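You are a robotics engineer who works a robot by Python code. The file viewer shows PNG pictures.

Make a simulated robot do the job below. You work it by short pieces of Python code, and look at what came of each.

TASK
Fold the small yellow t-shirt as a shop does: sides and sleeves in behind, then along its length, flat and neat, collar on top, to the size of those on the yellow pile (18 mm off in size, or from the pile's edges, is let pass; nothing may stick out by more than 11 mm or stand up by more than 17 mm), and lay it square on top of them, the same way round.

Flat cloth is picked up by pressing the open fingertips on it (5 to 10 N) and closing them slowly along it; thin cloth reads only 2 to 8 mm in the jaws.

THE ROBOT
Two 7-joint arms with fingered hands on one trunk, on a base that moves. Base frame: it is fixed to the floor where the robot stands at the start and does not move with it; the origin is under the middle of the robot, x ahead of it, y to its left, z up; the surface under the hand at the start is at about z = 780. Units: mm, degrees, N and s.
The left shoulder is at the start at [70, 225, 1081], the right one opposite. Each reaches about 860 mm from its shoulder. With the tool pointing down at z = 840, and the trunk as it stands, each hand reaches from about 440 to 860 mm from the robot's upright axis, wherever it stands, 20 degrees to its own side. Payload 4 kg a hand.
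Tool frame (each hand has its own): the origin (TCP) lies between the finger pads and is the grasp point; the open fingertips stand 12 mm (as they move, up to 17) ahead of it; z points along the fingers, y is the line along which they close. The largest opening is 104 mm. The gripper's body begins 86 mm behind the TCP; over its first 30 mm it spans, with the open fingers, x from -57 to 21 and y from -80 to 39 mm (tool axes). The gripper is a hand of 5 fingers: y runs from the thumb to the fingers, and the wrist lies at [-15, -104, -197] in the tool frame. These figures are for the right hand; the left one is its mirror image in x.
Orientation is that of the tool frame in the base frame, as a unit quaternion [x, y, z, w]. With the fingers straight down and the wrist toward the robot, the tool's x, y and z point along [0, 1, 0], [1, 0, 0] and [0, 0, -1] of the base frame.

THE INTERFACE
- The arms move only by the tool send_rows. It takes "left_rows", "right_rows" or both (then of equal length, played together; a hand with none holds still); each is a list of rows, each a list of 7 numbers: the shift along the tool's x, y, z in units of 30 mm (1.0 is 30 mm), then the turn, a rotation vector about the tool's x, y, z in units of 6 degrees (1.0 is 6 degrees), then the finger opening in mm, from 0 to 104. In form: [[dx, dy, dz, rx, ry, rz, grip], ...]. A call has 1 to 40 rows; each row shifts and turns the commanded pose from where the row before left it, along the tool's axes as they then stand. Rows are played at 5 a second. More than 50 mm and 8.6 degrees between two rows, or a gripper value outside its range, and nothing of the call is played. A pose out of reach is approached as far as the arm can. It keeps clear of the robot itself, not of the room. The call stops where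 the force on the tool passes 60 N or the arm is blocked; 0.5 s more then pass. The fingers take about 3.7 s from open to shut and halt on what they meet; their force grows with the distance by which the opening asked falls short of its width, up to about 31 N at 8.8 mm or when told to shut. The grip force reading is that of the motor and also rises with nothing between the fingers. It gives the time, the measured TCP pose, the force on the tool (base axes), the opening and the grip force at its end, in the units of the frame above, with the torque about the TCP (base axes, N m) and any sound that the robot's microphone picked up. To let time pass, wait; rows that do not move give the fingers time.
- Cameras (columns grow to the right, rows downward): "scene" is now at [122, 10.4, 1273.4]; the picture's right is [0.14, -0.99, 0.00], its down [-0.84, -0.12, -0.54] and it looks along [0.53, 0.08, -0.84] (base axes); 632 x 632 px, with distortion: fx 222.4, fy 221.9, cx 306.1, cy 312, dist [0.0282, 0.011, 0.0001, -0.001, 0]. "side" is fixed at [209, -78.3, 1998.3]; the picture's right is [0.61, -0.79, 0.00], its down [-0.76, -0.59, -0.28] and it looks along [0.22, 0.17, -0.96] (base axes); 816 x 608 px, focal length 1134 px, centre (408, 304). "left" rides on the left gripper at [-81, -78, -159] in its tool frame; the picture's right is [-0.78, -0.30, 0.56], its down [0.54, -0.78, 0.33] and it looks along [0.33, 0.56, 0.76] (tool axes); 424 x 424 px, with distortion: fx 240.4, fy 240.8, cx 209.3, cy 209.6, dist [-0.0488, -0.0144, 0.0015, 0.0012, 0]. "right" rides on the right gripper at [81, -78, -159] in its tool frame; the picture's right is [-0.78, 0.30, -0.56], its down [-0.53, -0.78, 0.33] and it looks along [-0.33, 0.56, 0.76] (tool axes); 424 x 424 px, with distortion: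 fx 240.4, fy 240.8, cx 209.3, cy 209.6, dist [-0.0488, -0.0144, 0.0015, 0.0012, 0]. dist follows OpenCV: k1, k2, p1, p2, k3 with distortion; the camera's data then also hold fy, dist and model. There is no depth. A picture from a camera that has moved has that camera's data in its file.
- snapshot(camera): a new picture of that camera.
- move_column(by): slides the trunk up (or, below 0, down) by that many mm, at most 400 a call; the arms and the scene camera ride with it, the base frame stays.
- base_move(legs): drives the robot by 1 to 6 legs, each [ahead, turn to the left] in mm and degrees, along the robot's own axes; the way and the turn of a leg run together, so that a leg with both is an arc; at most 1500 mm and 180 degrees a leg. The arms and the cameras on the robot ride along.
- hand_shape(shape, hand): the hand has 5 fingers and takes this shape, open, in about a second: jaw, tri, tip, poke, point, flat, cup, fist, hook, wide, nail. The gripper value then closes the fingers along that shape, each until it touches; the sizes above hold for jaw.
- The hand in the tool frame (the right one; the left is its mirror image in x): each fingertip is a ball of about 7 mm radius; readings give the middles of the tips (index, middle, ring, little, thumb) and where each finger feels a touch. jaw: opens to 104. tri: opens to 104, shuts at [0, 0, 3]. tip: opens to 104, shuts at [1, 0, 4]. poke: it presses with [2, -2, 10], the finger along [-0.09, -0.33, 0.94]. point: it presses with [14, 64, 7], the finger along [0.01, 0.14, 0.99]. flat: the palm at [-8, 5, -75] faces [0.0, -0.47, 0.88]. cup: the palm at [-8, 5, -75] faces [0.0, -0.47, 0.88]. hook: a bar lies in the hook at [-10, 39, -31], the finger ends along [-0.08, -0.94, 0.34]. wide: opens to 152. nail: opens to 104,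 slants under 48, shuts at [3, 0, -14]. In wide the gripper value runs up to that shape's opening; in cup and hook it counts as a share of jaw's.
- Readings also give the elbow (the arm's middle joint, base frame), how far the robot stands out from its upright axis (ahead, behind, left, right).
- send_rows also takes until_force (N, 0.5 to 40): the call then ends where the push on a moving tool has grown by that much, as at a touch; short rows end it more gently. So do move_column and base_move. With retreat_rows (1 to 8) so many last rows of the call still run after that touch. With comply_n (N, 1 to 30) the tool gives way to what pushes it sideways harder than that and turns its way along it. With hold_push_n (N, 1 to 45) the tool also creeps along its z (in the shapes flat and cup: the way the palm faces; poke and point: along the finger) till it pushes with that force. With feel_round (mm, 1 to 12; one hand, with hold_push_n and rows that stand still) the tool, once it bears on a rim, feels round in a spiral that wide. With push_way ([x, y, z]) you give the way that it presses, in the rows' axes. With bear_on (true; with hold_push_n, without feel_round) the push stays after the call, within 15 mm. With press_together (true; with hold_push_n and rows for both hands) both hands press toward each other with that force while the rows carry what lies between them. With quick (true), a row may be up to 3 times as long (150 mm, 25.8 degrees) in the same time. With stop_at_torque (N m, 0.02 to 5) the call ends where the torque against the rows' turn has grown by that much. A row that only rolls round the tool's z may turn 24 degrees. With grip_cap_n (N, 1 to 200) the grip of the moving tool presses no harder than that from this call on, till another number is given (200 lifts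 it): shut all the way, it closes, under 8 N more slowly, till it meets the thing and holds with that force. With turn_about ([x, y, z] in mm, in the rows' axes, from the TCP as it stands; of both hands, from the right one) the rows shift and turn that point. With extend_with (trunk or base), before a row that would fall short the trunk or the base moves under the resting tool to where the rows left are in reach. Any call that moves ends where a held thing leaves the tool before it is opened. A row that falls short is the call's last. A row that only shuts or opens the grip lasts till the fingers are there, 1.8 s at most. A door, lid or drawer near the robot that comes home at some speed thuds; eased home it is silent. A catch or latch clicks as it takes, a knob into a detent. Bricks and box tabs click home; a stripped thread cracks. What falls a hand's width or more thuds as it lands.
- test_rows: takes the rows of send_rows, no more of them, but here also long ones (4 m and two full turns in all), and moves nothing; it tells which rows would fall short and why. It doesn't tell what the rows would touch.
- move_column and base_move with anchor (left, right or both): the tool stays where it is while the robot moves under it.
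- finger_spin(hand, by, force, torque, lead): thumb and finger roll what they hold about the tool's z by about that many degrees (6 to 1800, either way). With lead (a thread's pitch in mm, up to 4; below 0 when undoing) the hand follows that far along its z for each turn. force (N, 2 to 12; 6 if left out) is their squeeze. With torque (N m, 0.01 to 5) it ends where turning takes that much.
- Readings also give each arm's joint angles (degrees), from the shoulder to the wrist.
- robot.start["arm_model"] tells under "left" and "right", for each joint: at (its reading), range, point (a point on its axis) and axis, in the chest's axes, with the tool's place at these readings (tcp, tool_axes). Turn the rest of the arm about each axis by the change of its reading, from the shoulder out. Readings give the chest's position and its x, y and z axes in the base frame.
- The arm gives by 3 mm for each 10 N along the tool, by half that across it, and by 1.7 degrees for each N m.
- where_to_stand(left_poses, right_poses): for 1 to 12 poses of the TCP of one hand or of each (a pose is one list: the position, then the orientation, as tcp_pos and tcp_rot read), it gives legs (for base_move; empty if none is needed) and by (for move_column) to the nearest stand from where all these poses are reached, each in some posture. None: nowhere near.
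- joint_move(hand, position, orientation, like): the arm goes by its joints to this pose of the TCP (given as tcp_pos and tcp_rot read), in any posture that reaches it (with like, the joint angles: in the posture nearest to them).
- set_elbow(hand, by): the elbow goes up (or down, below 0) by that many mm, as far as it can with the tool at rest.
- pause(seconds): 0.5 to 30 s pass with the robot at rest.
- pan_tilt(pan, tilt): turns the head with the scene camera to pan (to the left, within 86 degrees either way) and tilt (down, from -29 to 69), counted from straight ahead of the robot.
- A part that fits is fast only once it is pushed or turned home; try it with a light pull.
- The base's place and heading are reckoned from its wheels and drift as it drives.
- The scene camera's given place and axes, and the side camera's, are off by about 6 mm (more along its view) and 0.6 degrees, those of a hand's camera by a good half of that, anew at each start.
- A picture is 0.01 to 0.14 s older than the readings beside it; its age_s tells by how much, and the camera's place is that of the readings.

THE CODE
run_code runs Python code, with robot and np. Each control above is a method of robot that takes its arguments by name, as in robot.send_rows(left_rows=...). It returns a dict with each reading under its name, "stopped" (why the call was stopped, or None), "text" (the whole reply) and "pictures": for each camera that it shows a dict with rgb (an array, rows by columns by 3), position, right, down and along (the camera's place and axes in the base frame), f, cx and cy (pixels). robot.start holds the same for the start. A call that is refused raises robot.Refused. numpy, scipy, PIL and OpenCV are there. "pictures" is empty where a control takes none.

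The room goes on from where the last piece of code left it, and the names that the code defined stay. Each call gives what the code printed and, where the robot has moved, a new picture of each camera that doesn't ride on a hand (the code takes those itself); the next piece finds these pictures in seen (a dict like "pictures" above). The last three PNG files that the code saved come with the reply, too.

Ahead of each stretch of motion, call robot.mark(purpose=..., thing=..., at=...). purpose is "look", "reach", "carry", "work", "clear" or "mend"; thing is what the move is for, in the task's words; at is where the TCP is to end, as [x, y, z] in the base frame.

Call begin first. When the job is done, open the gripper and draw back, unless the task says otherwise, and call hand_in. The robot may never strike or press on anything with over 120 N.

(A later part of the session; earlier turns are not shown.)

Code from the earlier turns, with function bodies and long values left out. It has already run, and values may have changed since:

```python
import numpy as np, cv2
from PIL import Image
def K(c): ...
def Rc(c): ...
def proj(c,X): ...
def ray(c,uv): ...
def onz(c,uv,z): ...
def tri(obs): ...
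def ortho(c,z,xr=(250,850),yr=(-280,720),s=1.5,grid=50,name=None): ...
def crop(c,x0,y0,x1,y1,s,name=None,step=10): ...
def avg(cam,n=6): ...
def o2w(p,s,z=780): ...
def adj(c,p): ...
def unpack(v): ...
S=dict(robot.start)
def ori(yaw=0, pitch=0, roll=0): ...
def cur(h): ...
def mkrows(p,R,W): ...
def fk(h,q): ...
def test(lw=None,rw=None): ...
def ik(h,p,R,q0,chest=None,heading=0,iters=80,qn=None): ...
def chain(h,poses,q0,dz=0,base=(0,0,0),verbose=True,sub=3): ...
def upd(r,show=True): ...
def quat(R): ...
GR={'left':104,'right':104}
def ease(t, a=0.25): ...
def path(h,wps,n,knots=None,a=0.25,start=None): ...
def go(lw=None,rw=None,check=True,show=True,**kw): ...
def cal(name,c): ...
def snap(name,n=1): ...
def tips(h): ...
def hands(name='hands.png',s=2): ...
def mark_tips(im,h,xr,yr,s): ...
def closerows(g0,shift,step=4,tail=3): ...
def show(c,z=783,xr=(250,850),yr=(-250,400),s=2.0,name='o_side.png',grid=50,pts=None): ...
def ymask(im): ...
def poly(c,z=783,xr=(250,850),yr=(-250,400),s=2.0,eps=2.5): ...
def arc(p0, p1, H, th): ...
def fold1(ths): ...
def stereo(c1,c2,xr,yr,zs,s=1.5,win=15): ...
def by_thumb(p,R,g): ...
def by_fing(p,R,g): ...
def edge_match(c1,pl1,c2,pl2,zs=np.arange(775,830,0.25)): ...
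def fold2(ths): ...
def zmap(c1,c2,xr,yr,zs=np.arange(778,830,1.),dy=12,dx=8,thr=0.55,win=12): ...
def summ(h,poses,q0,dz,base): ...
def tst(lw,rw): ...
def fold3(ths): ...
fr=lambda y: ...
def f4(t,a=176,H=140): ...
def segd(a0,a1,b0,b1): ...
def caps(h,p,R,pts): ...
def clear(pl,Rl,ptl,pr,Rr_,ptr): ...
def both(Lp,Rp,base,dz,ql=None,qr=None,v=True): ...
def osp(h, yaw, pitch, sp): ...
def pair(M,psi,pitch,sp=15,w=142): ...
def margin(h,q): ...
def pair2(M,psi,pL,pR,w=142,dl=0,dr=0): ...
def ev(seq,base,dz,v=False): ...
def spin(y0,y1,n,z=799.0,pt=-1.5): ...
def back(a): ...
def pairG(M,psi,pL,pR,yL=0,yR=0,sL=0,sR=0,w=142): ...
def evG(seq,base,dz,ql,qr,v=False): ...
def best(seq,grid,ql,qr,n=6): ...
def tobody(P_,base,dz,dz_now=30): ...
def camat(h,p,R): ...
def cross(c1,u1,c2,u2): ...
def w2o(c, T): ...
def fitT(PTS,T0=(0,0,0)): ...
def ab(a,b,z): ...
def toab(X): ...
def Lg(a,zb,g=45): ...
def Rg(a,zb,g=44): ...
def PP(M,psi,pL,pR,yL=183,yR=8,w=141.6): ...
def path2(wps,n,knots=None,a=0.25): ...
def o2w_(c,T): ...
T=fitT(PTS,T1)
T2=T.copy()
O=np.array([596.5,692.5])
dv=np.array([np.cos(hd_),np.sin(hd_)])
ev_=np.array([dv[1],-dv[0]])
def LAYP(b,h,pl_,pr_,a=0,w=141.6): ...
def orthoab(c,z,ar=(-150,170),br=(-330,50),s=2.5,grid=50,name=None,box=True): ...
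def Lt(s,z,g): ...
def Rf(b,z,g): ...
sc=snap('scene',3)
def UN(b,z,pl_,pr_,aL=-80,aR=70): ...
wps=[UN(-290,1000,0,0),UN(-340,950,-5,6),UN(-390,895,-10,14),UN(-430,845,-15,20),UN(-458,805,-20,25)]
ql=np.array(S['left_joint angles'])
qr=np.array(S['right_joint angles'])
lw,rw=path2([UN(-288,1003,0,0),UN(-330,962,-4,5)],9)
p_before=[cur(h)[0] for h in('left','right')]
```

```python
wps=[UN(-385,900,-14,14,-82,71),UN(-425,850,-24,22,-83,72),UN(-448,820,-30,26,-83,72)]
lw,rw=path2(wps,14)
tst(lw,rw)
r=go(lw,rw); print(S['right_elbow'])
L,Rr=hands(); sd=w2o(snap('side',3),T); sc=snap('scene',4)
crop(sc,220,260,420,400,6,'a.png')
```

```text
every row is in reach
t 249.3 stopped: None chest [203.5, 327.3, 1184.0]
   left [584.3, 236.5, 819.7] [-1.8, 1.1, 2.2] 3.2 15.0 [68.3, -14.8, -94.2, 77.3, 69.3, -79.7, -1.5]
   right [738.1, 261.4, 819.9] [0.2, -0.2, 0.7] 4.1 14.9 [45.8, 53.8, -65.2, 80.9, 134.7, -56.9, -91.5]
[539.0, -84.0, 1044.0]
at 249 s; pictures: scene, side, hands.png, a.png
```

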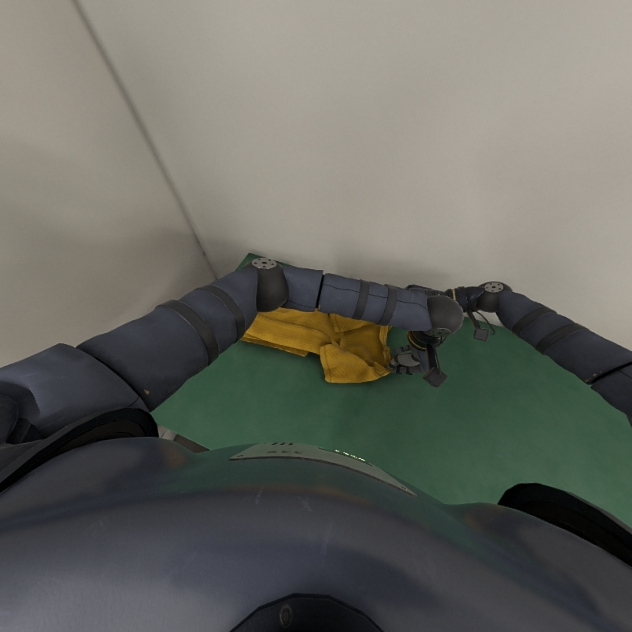

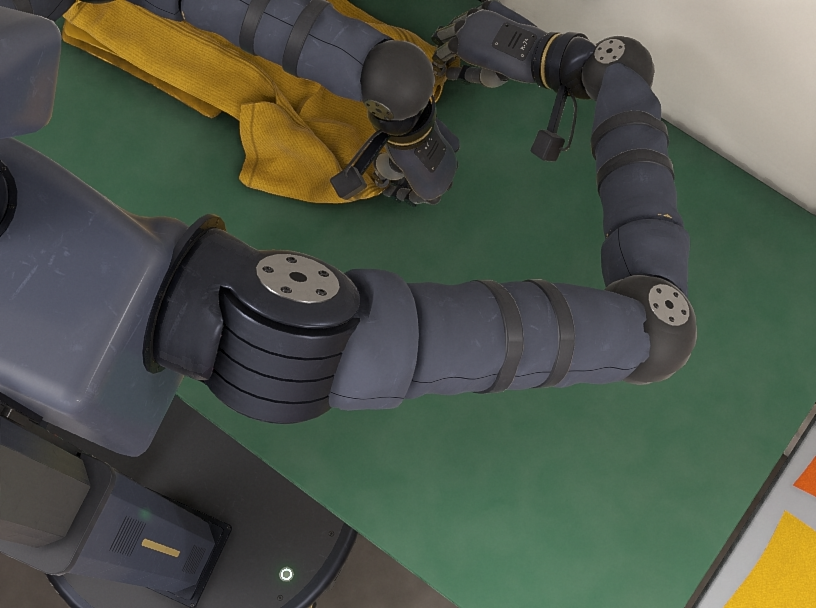

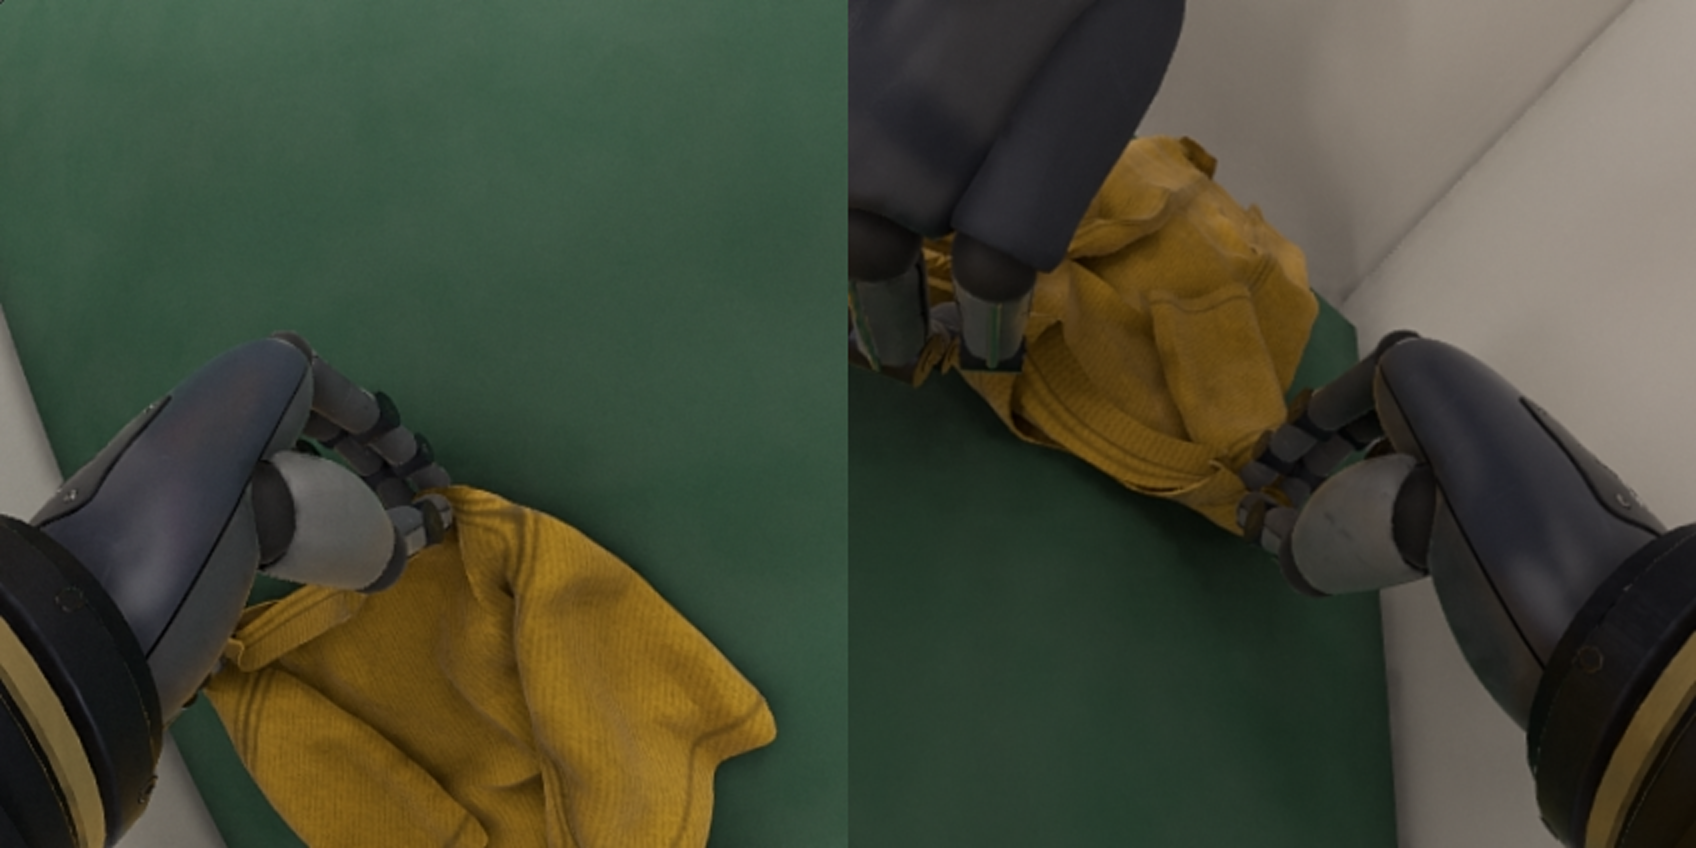

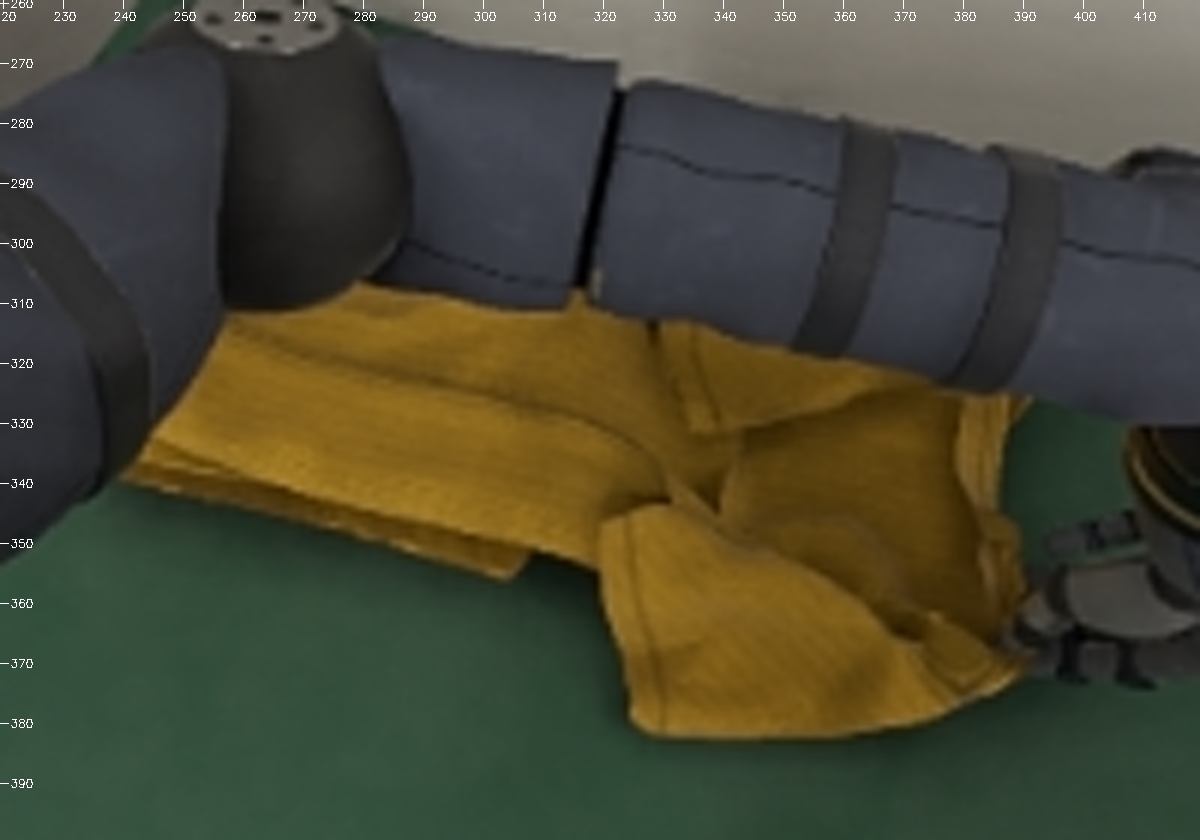

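```python
RL_=ori(-81,-32)
lw=[(ab(-84,-455,811),RL_,0),(ab(-85,-461,805),RL_,0),(ab(-85,-464,803),RL_,0)]
rw=[(ab(72,-455,811),ori(99,27),0),(ab(72,-461,805),ori(99,28),0),(ab(72,-464,803),ori(99,28),0)]
r=go(lw,rw)
f0=toab(tips('left'))[:2].mean(0); print(f0)
lw=[]
for db,dz_,g in [(0,0,10),(-3,0,18),(-9,0,24),(-17,0,30),(-26,3,34),(-32,14,36)]:
    p,R,_=by_fing(ab(f0[0],f0[1]+db,f0[2]+dz_),RL_,g); lw.append((p,R,g))
lw+=path('left',[(ab(-150,-440,880),ori(-65,-15),36),(ab(-200,-330,880),ori(-35,0),36)],12,start=(lw[-1][0],lw[-1][1]),a=0.2)
for i in range(6,len(lw)): lw[i]=(lw[i][0],lw[i][1],36)
tst(lw,None)
robot.mark(purpose='mend',thing='yellow t-shirt',at=ab(-175,-315,795).round().tolist())
r=go(lw,None)
L,Rr=hands(); sdw=snap('side',4); sc=snap('scene',4)
crop(sc,220,260,420,400,6,'a.png')
```

```text
t 250.8 stopped: None chest [203.5, 326.9, 1184.0]
   left [585.7, 221.5, 803.3] [0.2, 1.0, 1.2] 3.2 15.4 [67.8, -19.7, -97.1, 69.9, 70.3, -78.9, -3.0]
   right [740.2, 246.0, 803.5] [-0.6, 0.5, -0.6] 4.1 15.8 [42.5, 53.1, -63.0, 76.3, 138.2, -59.8, -98.3]
[ -82.  -468.6  796.2]
left hand would fall short: row 4, 5, 6 (row 4: the arm would meet the robot's body; short by 5.0 mm and 0.0 degrees; another posture of the arm reaches the last pose; with extend_with the robot looks for a place from which the rows are in reach)
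left hand would fall short: row 4, 5, 6 (row 4: the arm would meet the robot's body; short by 5.0 mm and 0.0 degrees; another posture of the arm reaches the last pose; with extend_with the robot looks for a place from which the rows are in reach)
left fingertips at the last pose, as now bent (base frame): [[455.0, 326.0, 876.0], [462.0, 339.0, 879.0], [467.0, 356.0, 881.0], [478.0, 368.0, 893.0], [446.0, 336.0, 880.0]]
Traceback (most recent call last):
  File "code116", line 14, in <module>
    r=go(lw,None)
  File "code10", line 25, in go
    print(t['text']); raise RuntimeError('short')
                      ^^^^^^^^^^^^^^^^^^^^^^^^^^^
RuntimeError: short
at 251 s; pictures: scene, side
```

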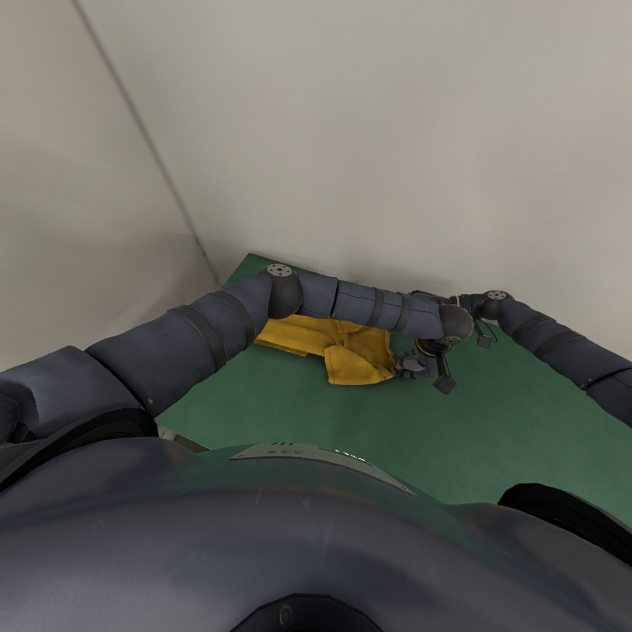

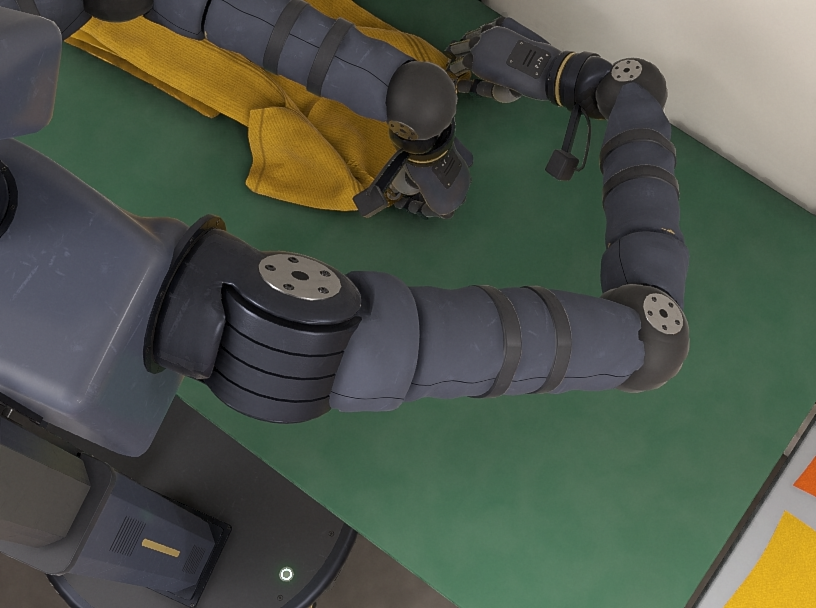

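```python
lw=[]
for db,dz_,g,pt in [(0,0,10,-31),(-3,0,18,-29),(-9,0,24,-26),(-16,1,30,-22),(-23,5,34,-18),(-27,16,36,-14)]:
    p,R,_=by_fing(ab(f0[0],f0[1]+db,f0[2]+dz_),ori(-81,pt),g); lw.append((p,R,g))
lw+=path('left',[(ab(-125,-430,875),ori(-62,-6),36),(ab(-175,-330,885),ori(-35,0),36)],12,start=(lw[-1][0],lw[-1][1]),a=0.2)
for i in range(6,len(lw)): lw[i]=(lw[i][0],lw[i][1],36)
tst(lw,None)
r=go(lw,None)
L,Rr=hands(); sdw=snap('side',4); sc=snap('scene',4)
crop(sc,220,260,420,400,6,'a.png')
```

```text
every row is in reach
t 254.9 stopped: None chest [203.5, 327.3, 1183.1]
   left [474.8, 339.3, 885.7] [-0.6, 0.7, 0.2] 35.1 0.1 [52.7, 17.8, -88.6, 140.1, 24.7, -92.9, 60.7]
   right [740.3, 245.9, 803.3] [0.1, -0.1, -0.3] 4.1 15.0 [42.6, 53.2, -63.0, 76.4, 138.1, -59.8, -98.1]
at 255 s; pictures: scene, side, hands.png, a.png
```

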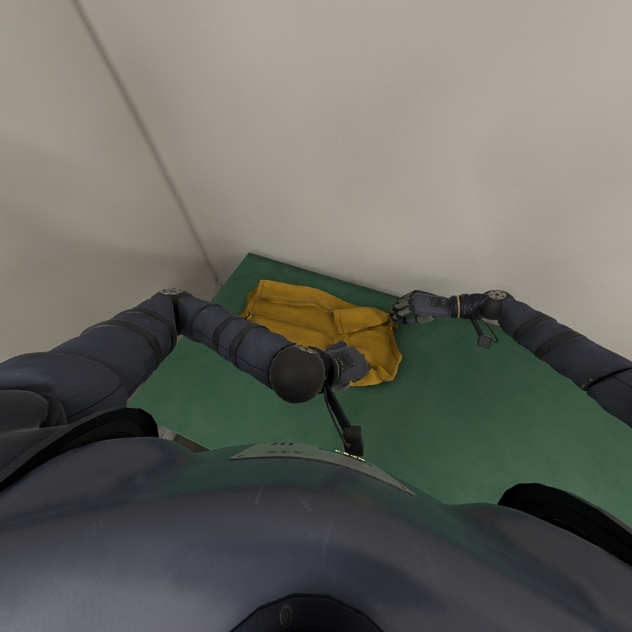

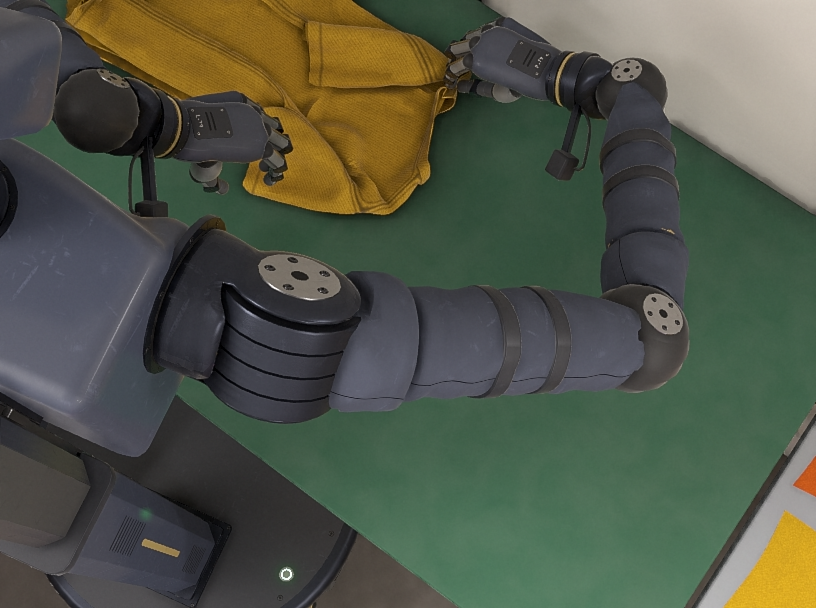

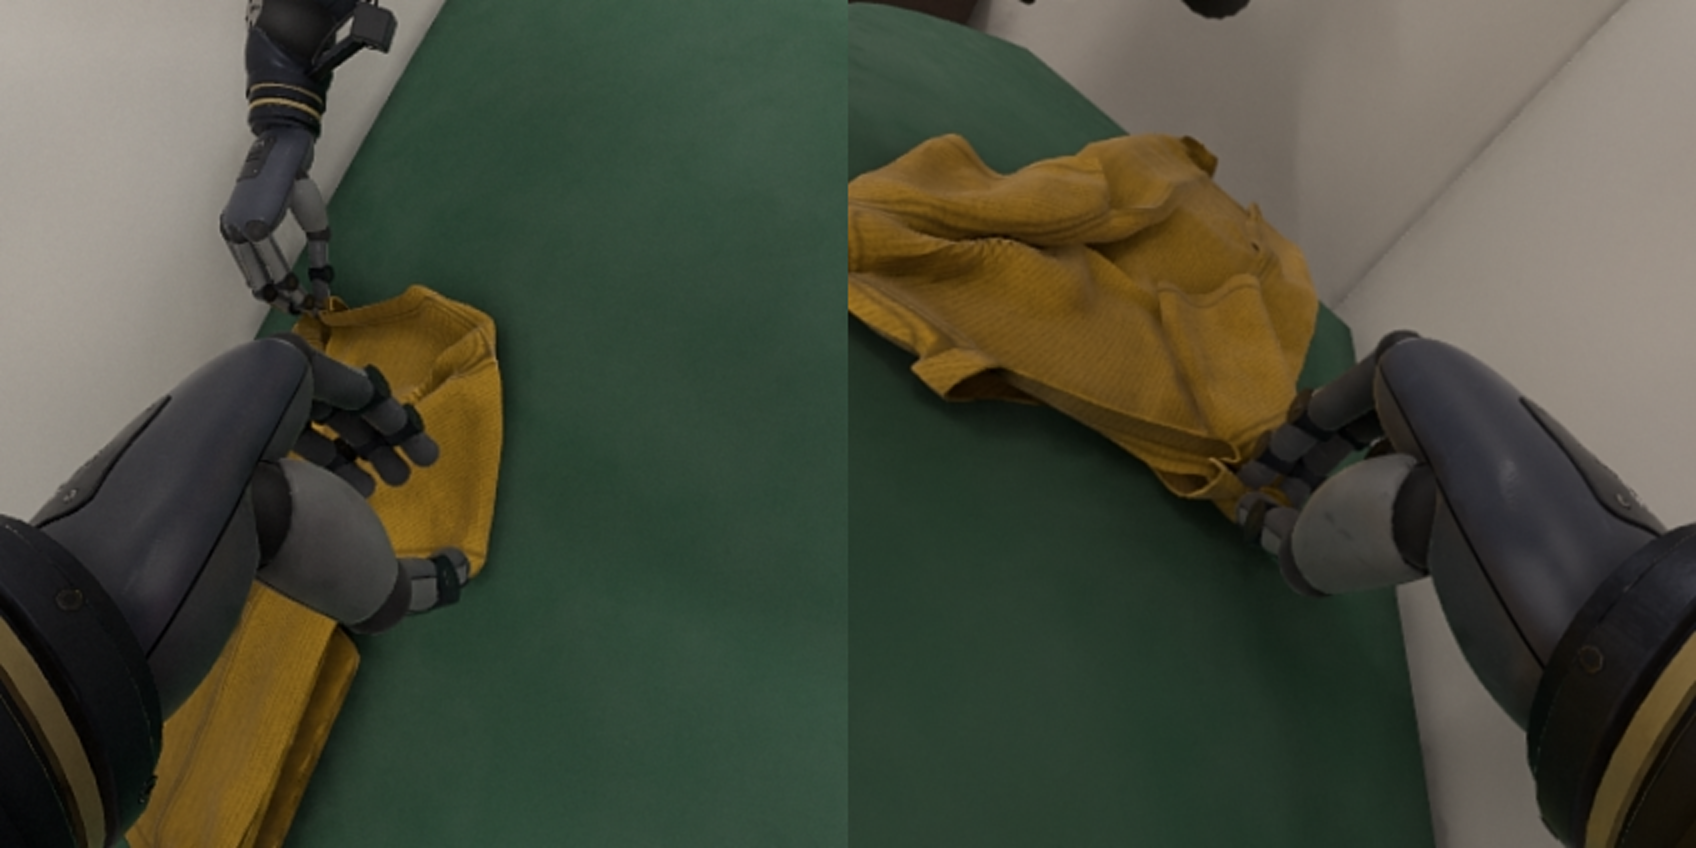

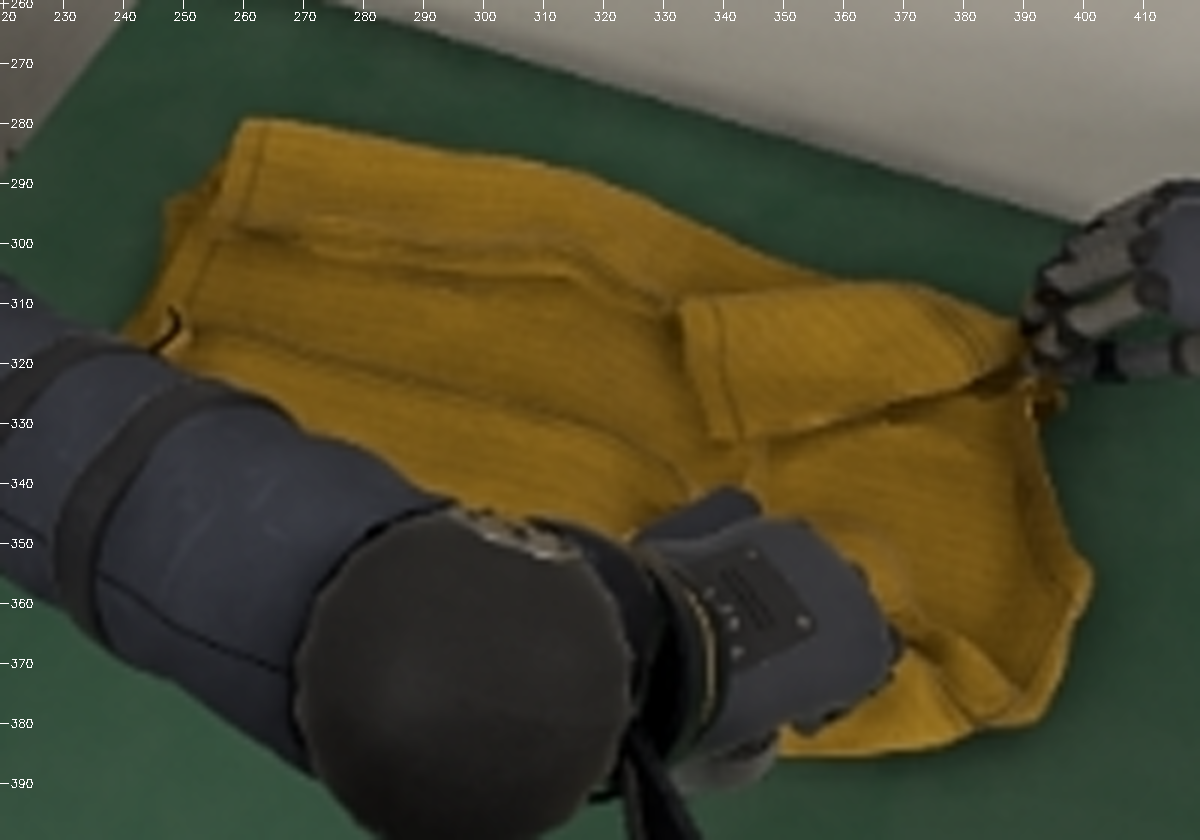

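```python
sd=w2o(sdw,T2)
orthoab(sd,795,(-230,160),(-520,10),s=2.6,name='a.png')
crop(sdw,230,0,480,230,5,'b.png')
crop(Rr,0,55,250,270,5,'p1.png')
```

```text
at 255 s; pictures: a.png, b.png, p1.png
```

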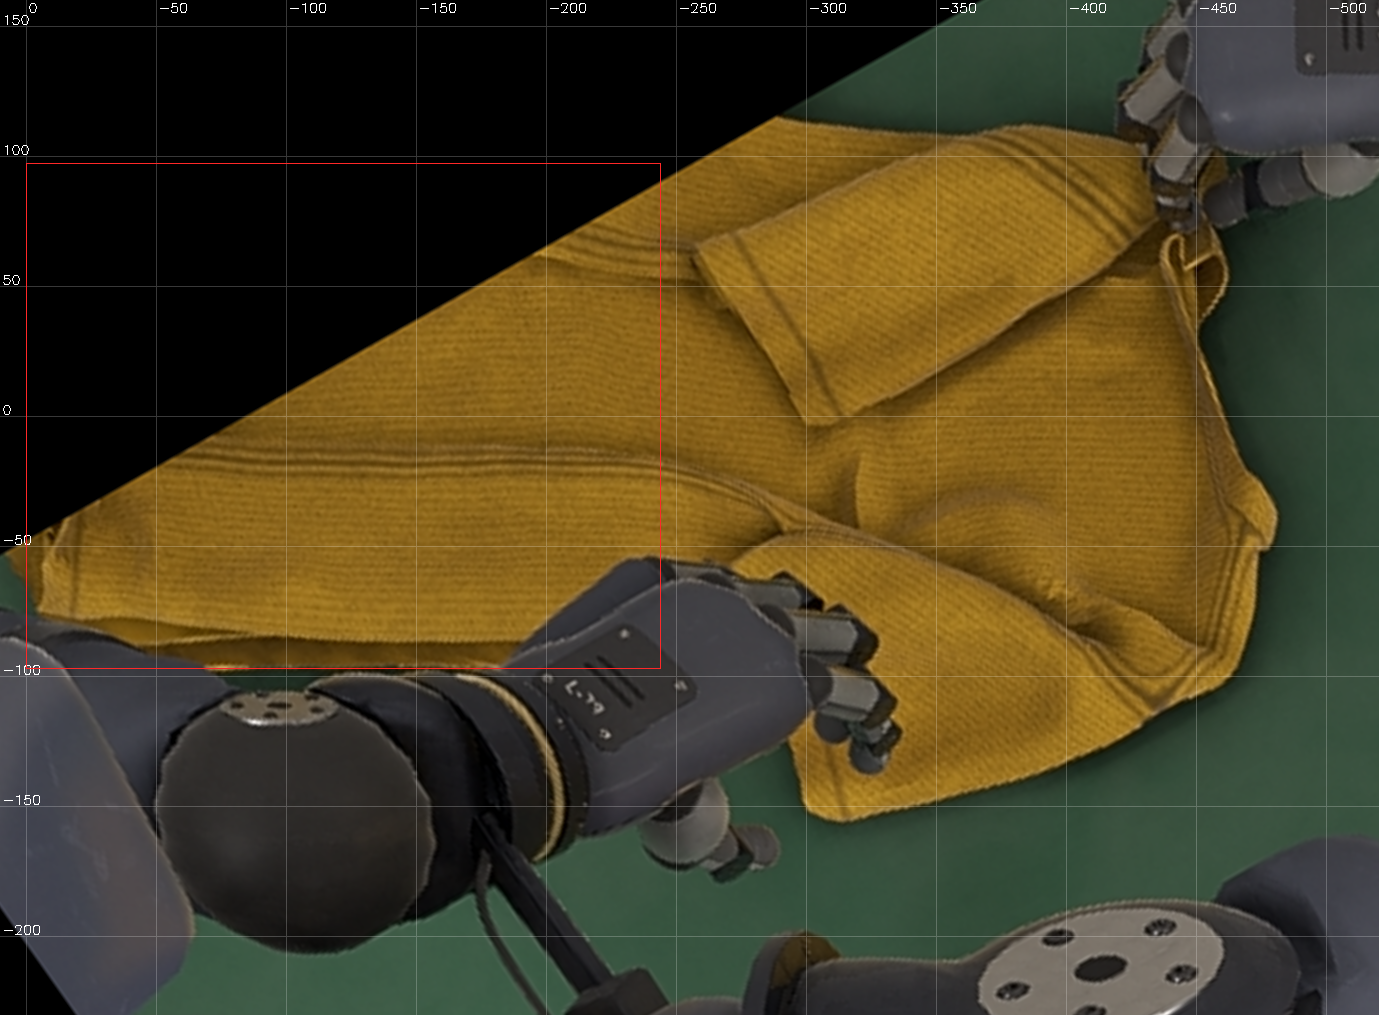

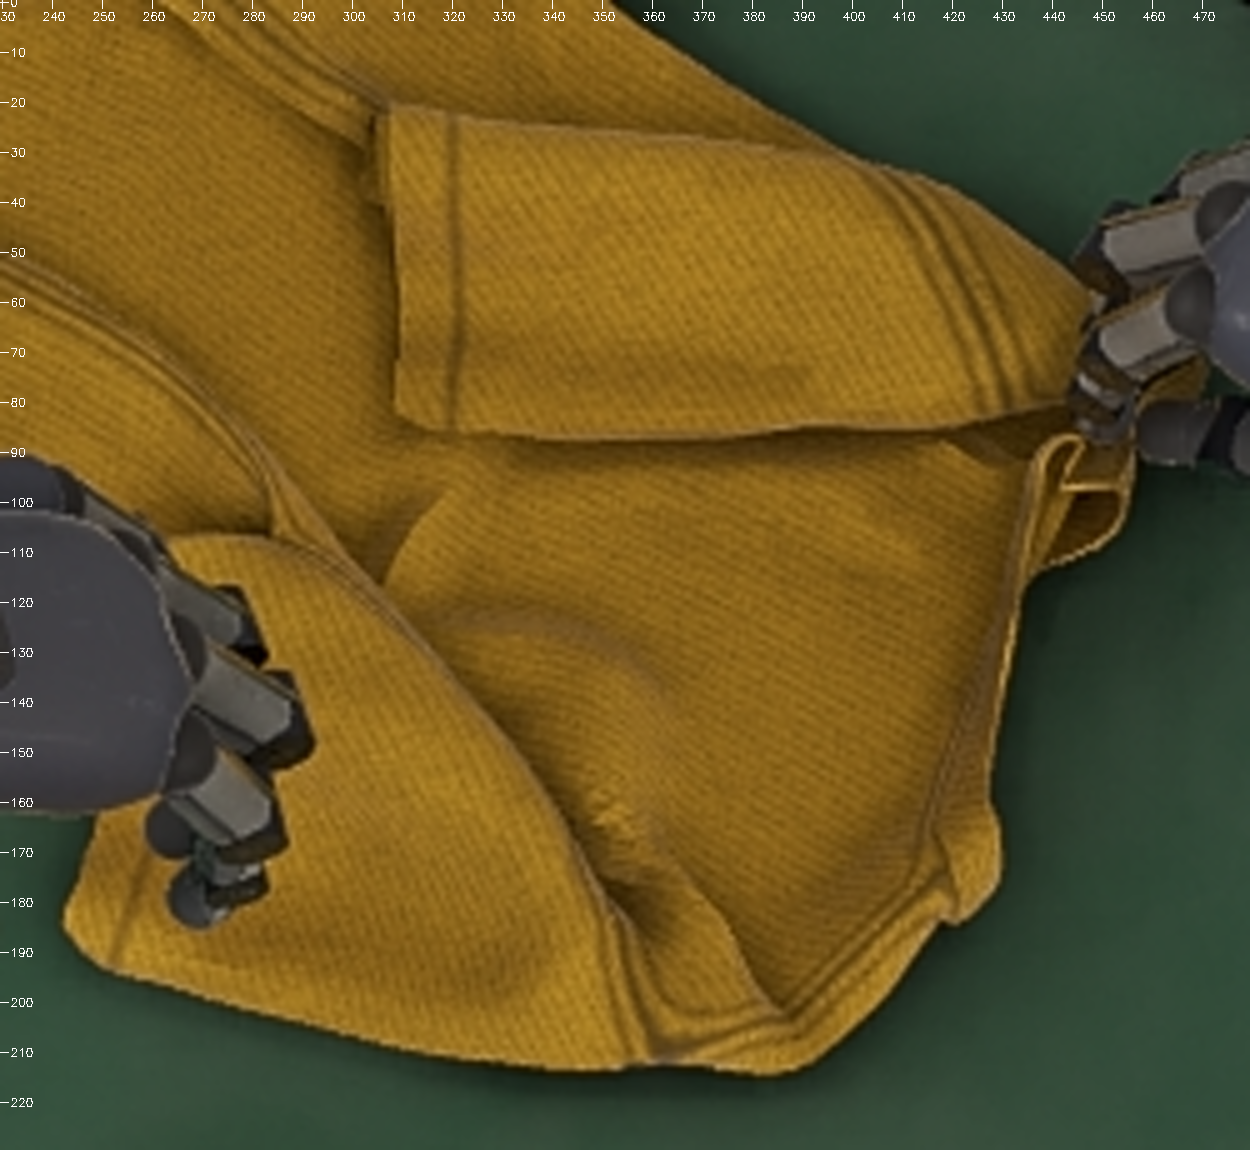

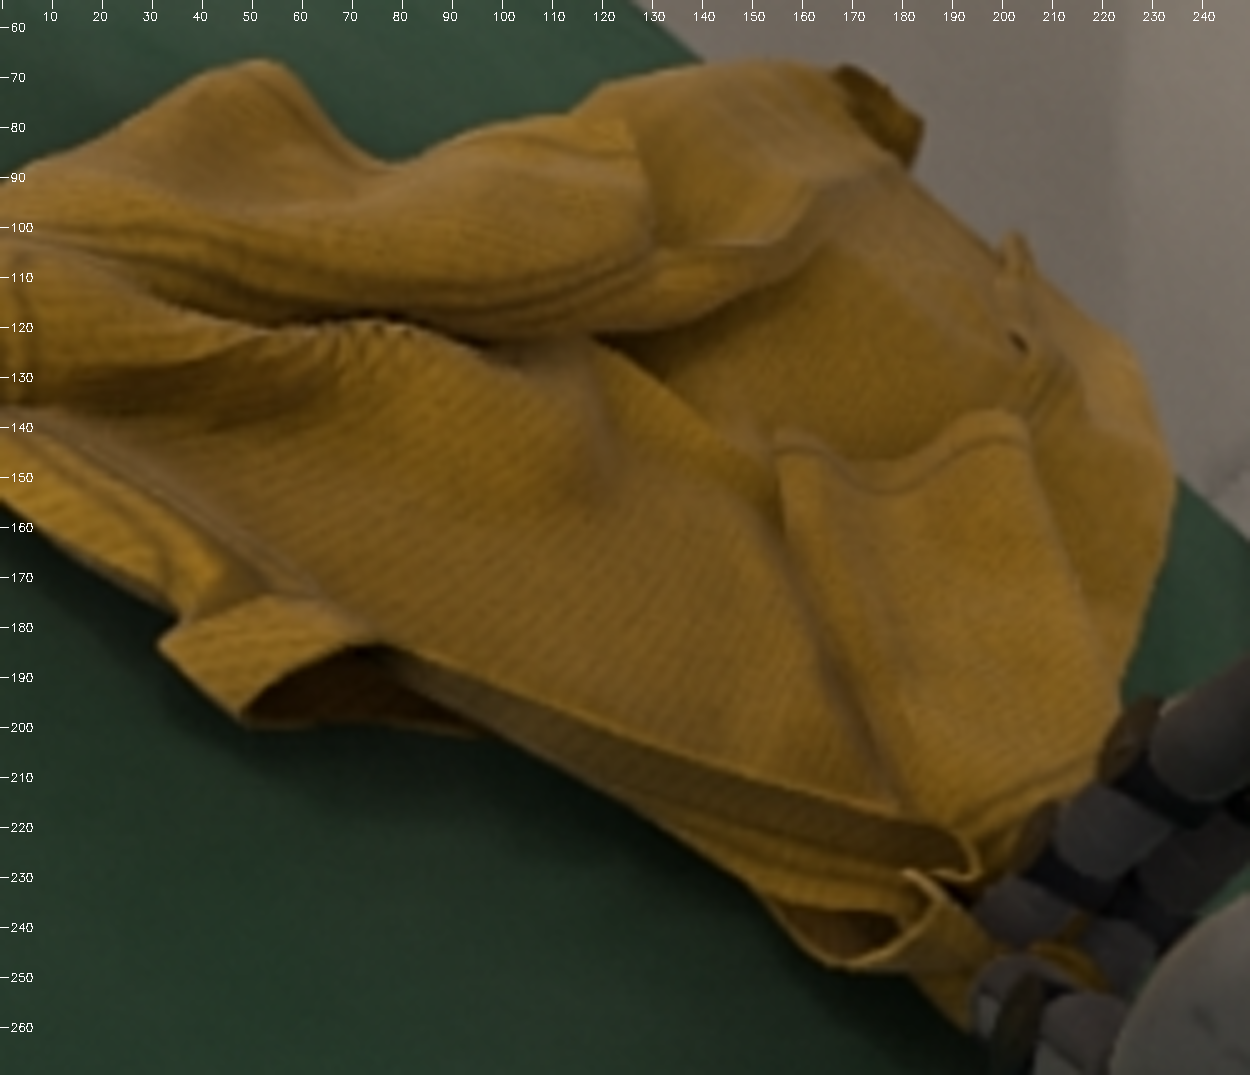

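```python
ZK={}
PTS=[('far cuff corner',[(sdw,(309,82))],[(Rr,(154.5,140.5)),(sc,(337.5,332.7))]),
('far cuff corner2',[(sdw,(307.5,20.5))],[(Rr,(203,139)),(sc,(332,309.5))]),
('near collar tip',[(sdw,(429.5,176))],[(Rr,(48.5,199)),(sc,(401,355))]),
('collar base',[(sdw,(421,184))],[(Rr,(31.5,183.5))]),
('shoulder pt',[(sdw,(361,211.5))],[(L,(248,180)),(sc,(382,381))]),
('corner',[(sdw,(389,213))],[(L,(246.5,160)),(sc,(392,379.5))]),
('loop',[(sdw,(443,87))],[(Rr,(195,227))])]
T3=fitT(PTS,T2)
def setT(Tn):
    # keep the pile frame fixed in the world while the odometry frame changes
    global T,O,dv,ev_,HD
    o=np.array([550,350.]); R2=lambda d:np.array([[np.cos(np.radians(d)),-np.sin(np.radians(d))],[np.sin(np.radians(d)),np.cos(np.radians(d))]])
    Ow=o+R2(-T2[2])@(np.array([596.5,692.5])-T2[:2]-o)
    O=o+R2(Tn[2])@(Ow-o)+Tn[:2]; HD=99+Tn[2]-T2[2]; dv=np.array([np.cos(np.radians(HD)),np.sin(np.radians(HD))]); ev_=np.array([dv[1],-dv[0]]); T=np.array(Tn)
setT(T3); print(O,HD); print(toab(tips('right')))
sd=w2o(sdw,T)
for nm,ws,os_ in PTS: print(nm,toab(tri([(w2o(c,T),u) for c,u in ws]+os_)[0]))
Image.fromarray(np.vstack([orthoab(sc,828,(-130,160),(-520,20),s=2.2),orthoab(sc,790,(-200,160),(-520,20),s=2.2)])).save('a.png')
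for uv in [(234,150),(232,170),(224,190),(226,125)]:
    print(uv,[toab(onz(Rr,uv,z))[0].tolist() for z in (800,815,830)])
```

```text
T [ 2.77 -1.01  0.62] rms 1.41
far cuff corner [634.9 392.4 794.3]
far cuff corner2 [682.2 429.8 828.9]
near collar tip [633.  208.6 791. ]
collar base [615.7 209.7 788.5]
shoulder pt [549.3 243.7 785.9]
corner [566.6 218.2 784.4]
loop [720.7 259.3 806.8]
[592.2012479  687.89453088] 98.58185771859891
[[  75.  -448.9  805.3]
 [  91.  -451.6  803.8]
 [ 109.3 -456.2  805. ]
 [ 123.9 -458.8  816.9]
 [  79.9 -461.7  801.9]]
far cuff corner [[  -1.9 -298.6  794.3]]
far cuff corner2 [[  50.4 -268.6  828.9]]
near collar tip [[ -31.2 -480.1  791. ]]
collar base [[ -48.1 -476.4  788.5]]
shoulder pt [[-108.7 -432.8  785.9]]
corner [[ -95.4 -460.7  784.4]]
loop [[  63.1 -443.   806.8]]
(234, 150) [[162.1, -23.8, 800.0], [138.7, -106.8, 815.0], [115.3, -189.8, 830.0]]
(232, 170) [[137.6, -191.2, 800.0], [117.7, -250.3, 815.0], [97.8, -309.4, 830.0]]
(224, 190) [[110.2, -306.2, 800.0], [94.2, -348.9, 815.0], [78.2, -391.7, 830.0]]
(226, 125) [[156.0, 238.4, 800.0], [133.5, 118.1, 815.0], [110.9, -2.3, 830.0]]
at 255 s; pictures: a.png
```

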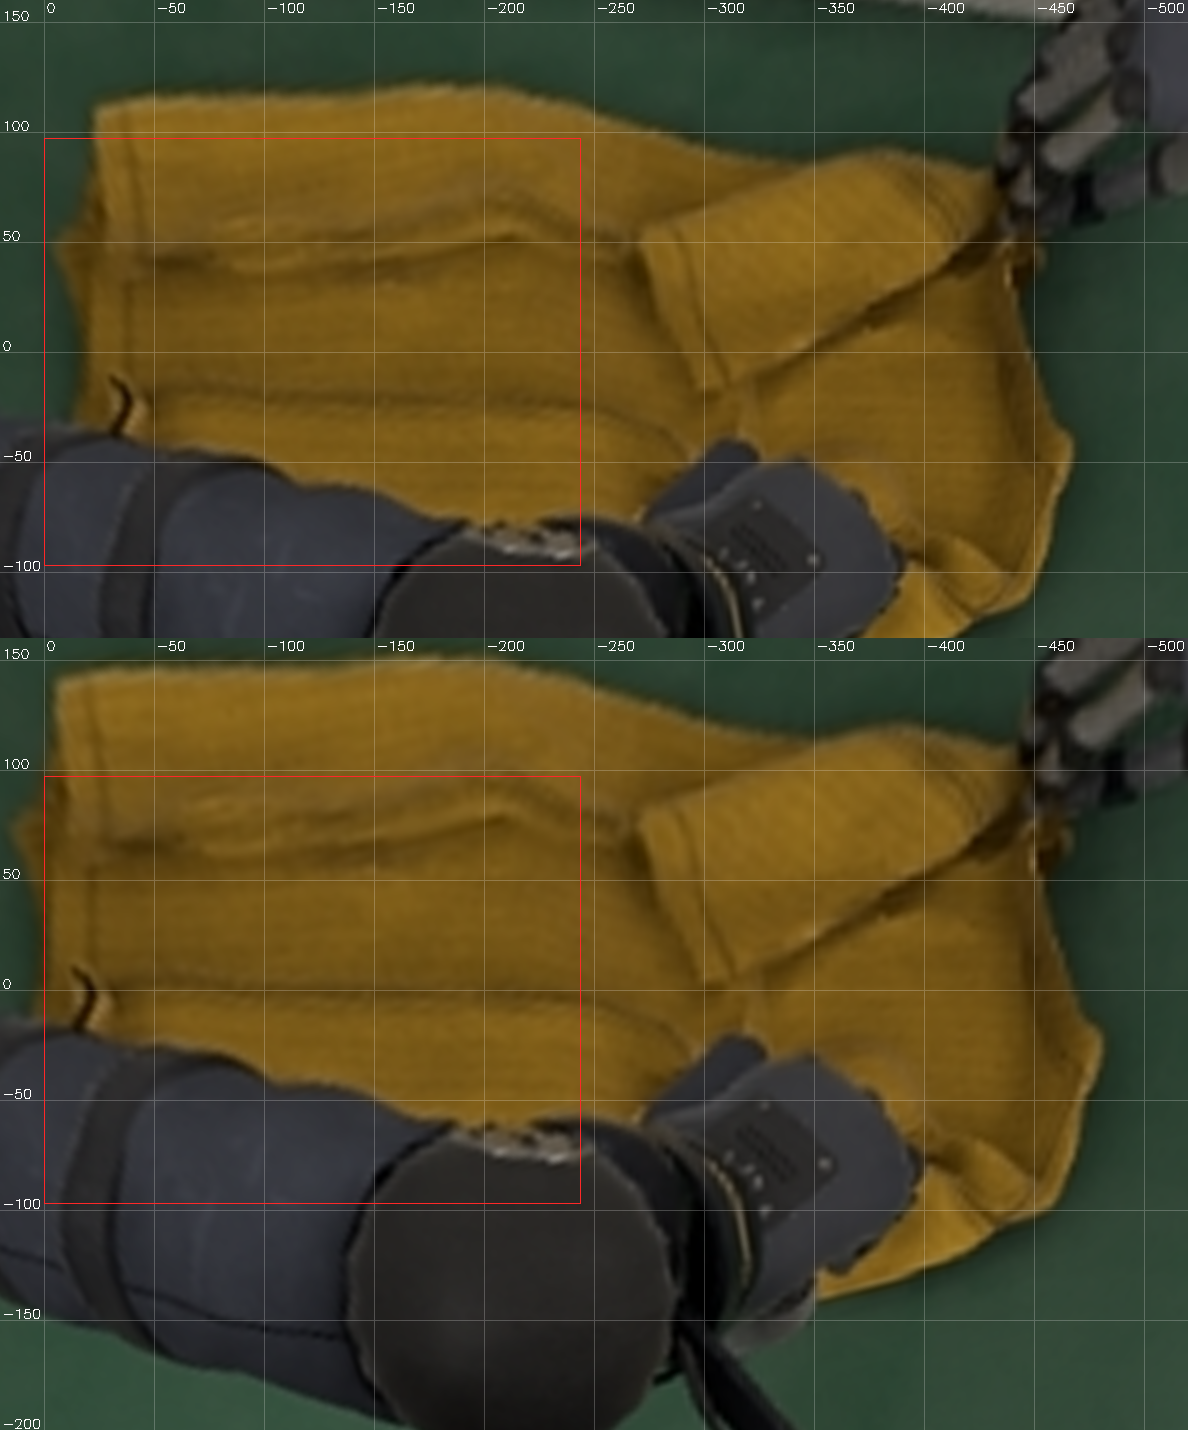

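```python
Rbefore=snap('right',8)
def flat(h,a,b,z,yaw,pitch=26,roll=0):
    R=ori(yaw,pitch,roll); q=np.array([6 if h=='left' else -6,60,-45.]); return (ab(a,b,z)-R@q,R,104)
w1=flat('left',-62,-165,868,HD+180); w2=flat('left',-62,-165,822,HD+180)
lw=path('left',[(ab(-120,-230,880),ori(-58,12),104),w1],14)
tst(lw+[w2],None)
robot.mark(purpose='work',thing='yellow t-shirt',at=w2[0].round().tolist())
r=upd(robot.hand_shape(shape='flat',hand='left')); GR['left']=104
print(S['left_fingertips'],S['left_opening'])
lw=path('left',[(ab(-120,-230,880),ori(-58,12),104),w1],14)
r=go(lw,None)
print(toab(tips('left')))
L,Rr=hands()
```

```text
every row is in reach
t 255.8 stopped: None chest [203.5, 327.3, 1183.1]
   left [475.0, 338.9, 885.8] [-0.5, 0.5, 0.3] 0.0 0.0 [52.8, 17.7, -88.6, 140.0, 24.8, -93.0, 60.6]
   right [740.3, 245.9, 803.3] [0.2, -0.2, 0.0] 4.1 15.3 [42.6, 53.2, -63.0, 76.5, 138.1, -59.8, -98.1]
[[-12.4, 94.0, -21.7], [10.9, 101.4, -14.8], [32.9, 92.3, -19.6], [53.0, 68.5, -29.1], [-46.3, 52.3, -45.9]] 0.0
t 259.0 stopped: None chest [203.5, 327.3, 1183.8]
   left [545.0, 548.3, 801.1] [-2.3, -2.1, 0.7] 96.1 0.1 [50.5, 59.9, -85.6, 101.3, 140.0, -43.7, -99.2]
   right [740.3, 245.9, 803.3] [0.0, 0.3, -1.0] 4.1 14.9 [42.5, 53.2, -63.0, 76.3, 138.1, -59.8, -98.2]
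[[ -78.8 -205.8  866. ]
 [ -57.2 -217.3  866.8]
 [ -35.2 -207.6  865.7]
 [ -12.9 -182.4  867.4]
 [-108.1 -159.9  868.3]]
at 259 s; pictures: scene, side, hands.png
```

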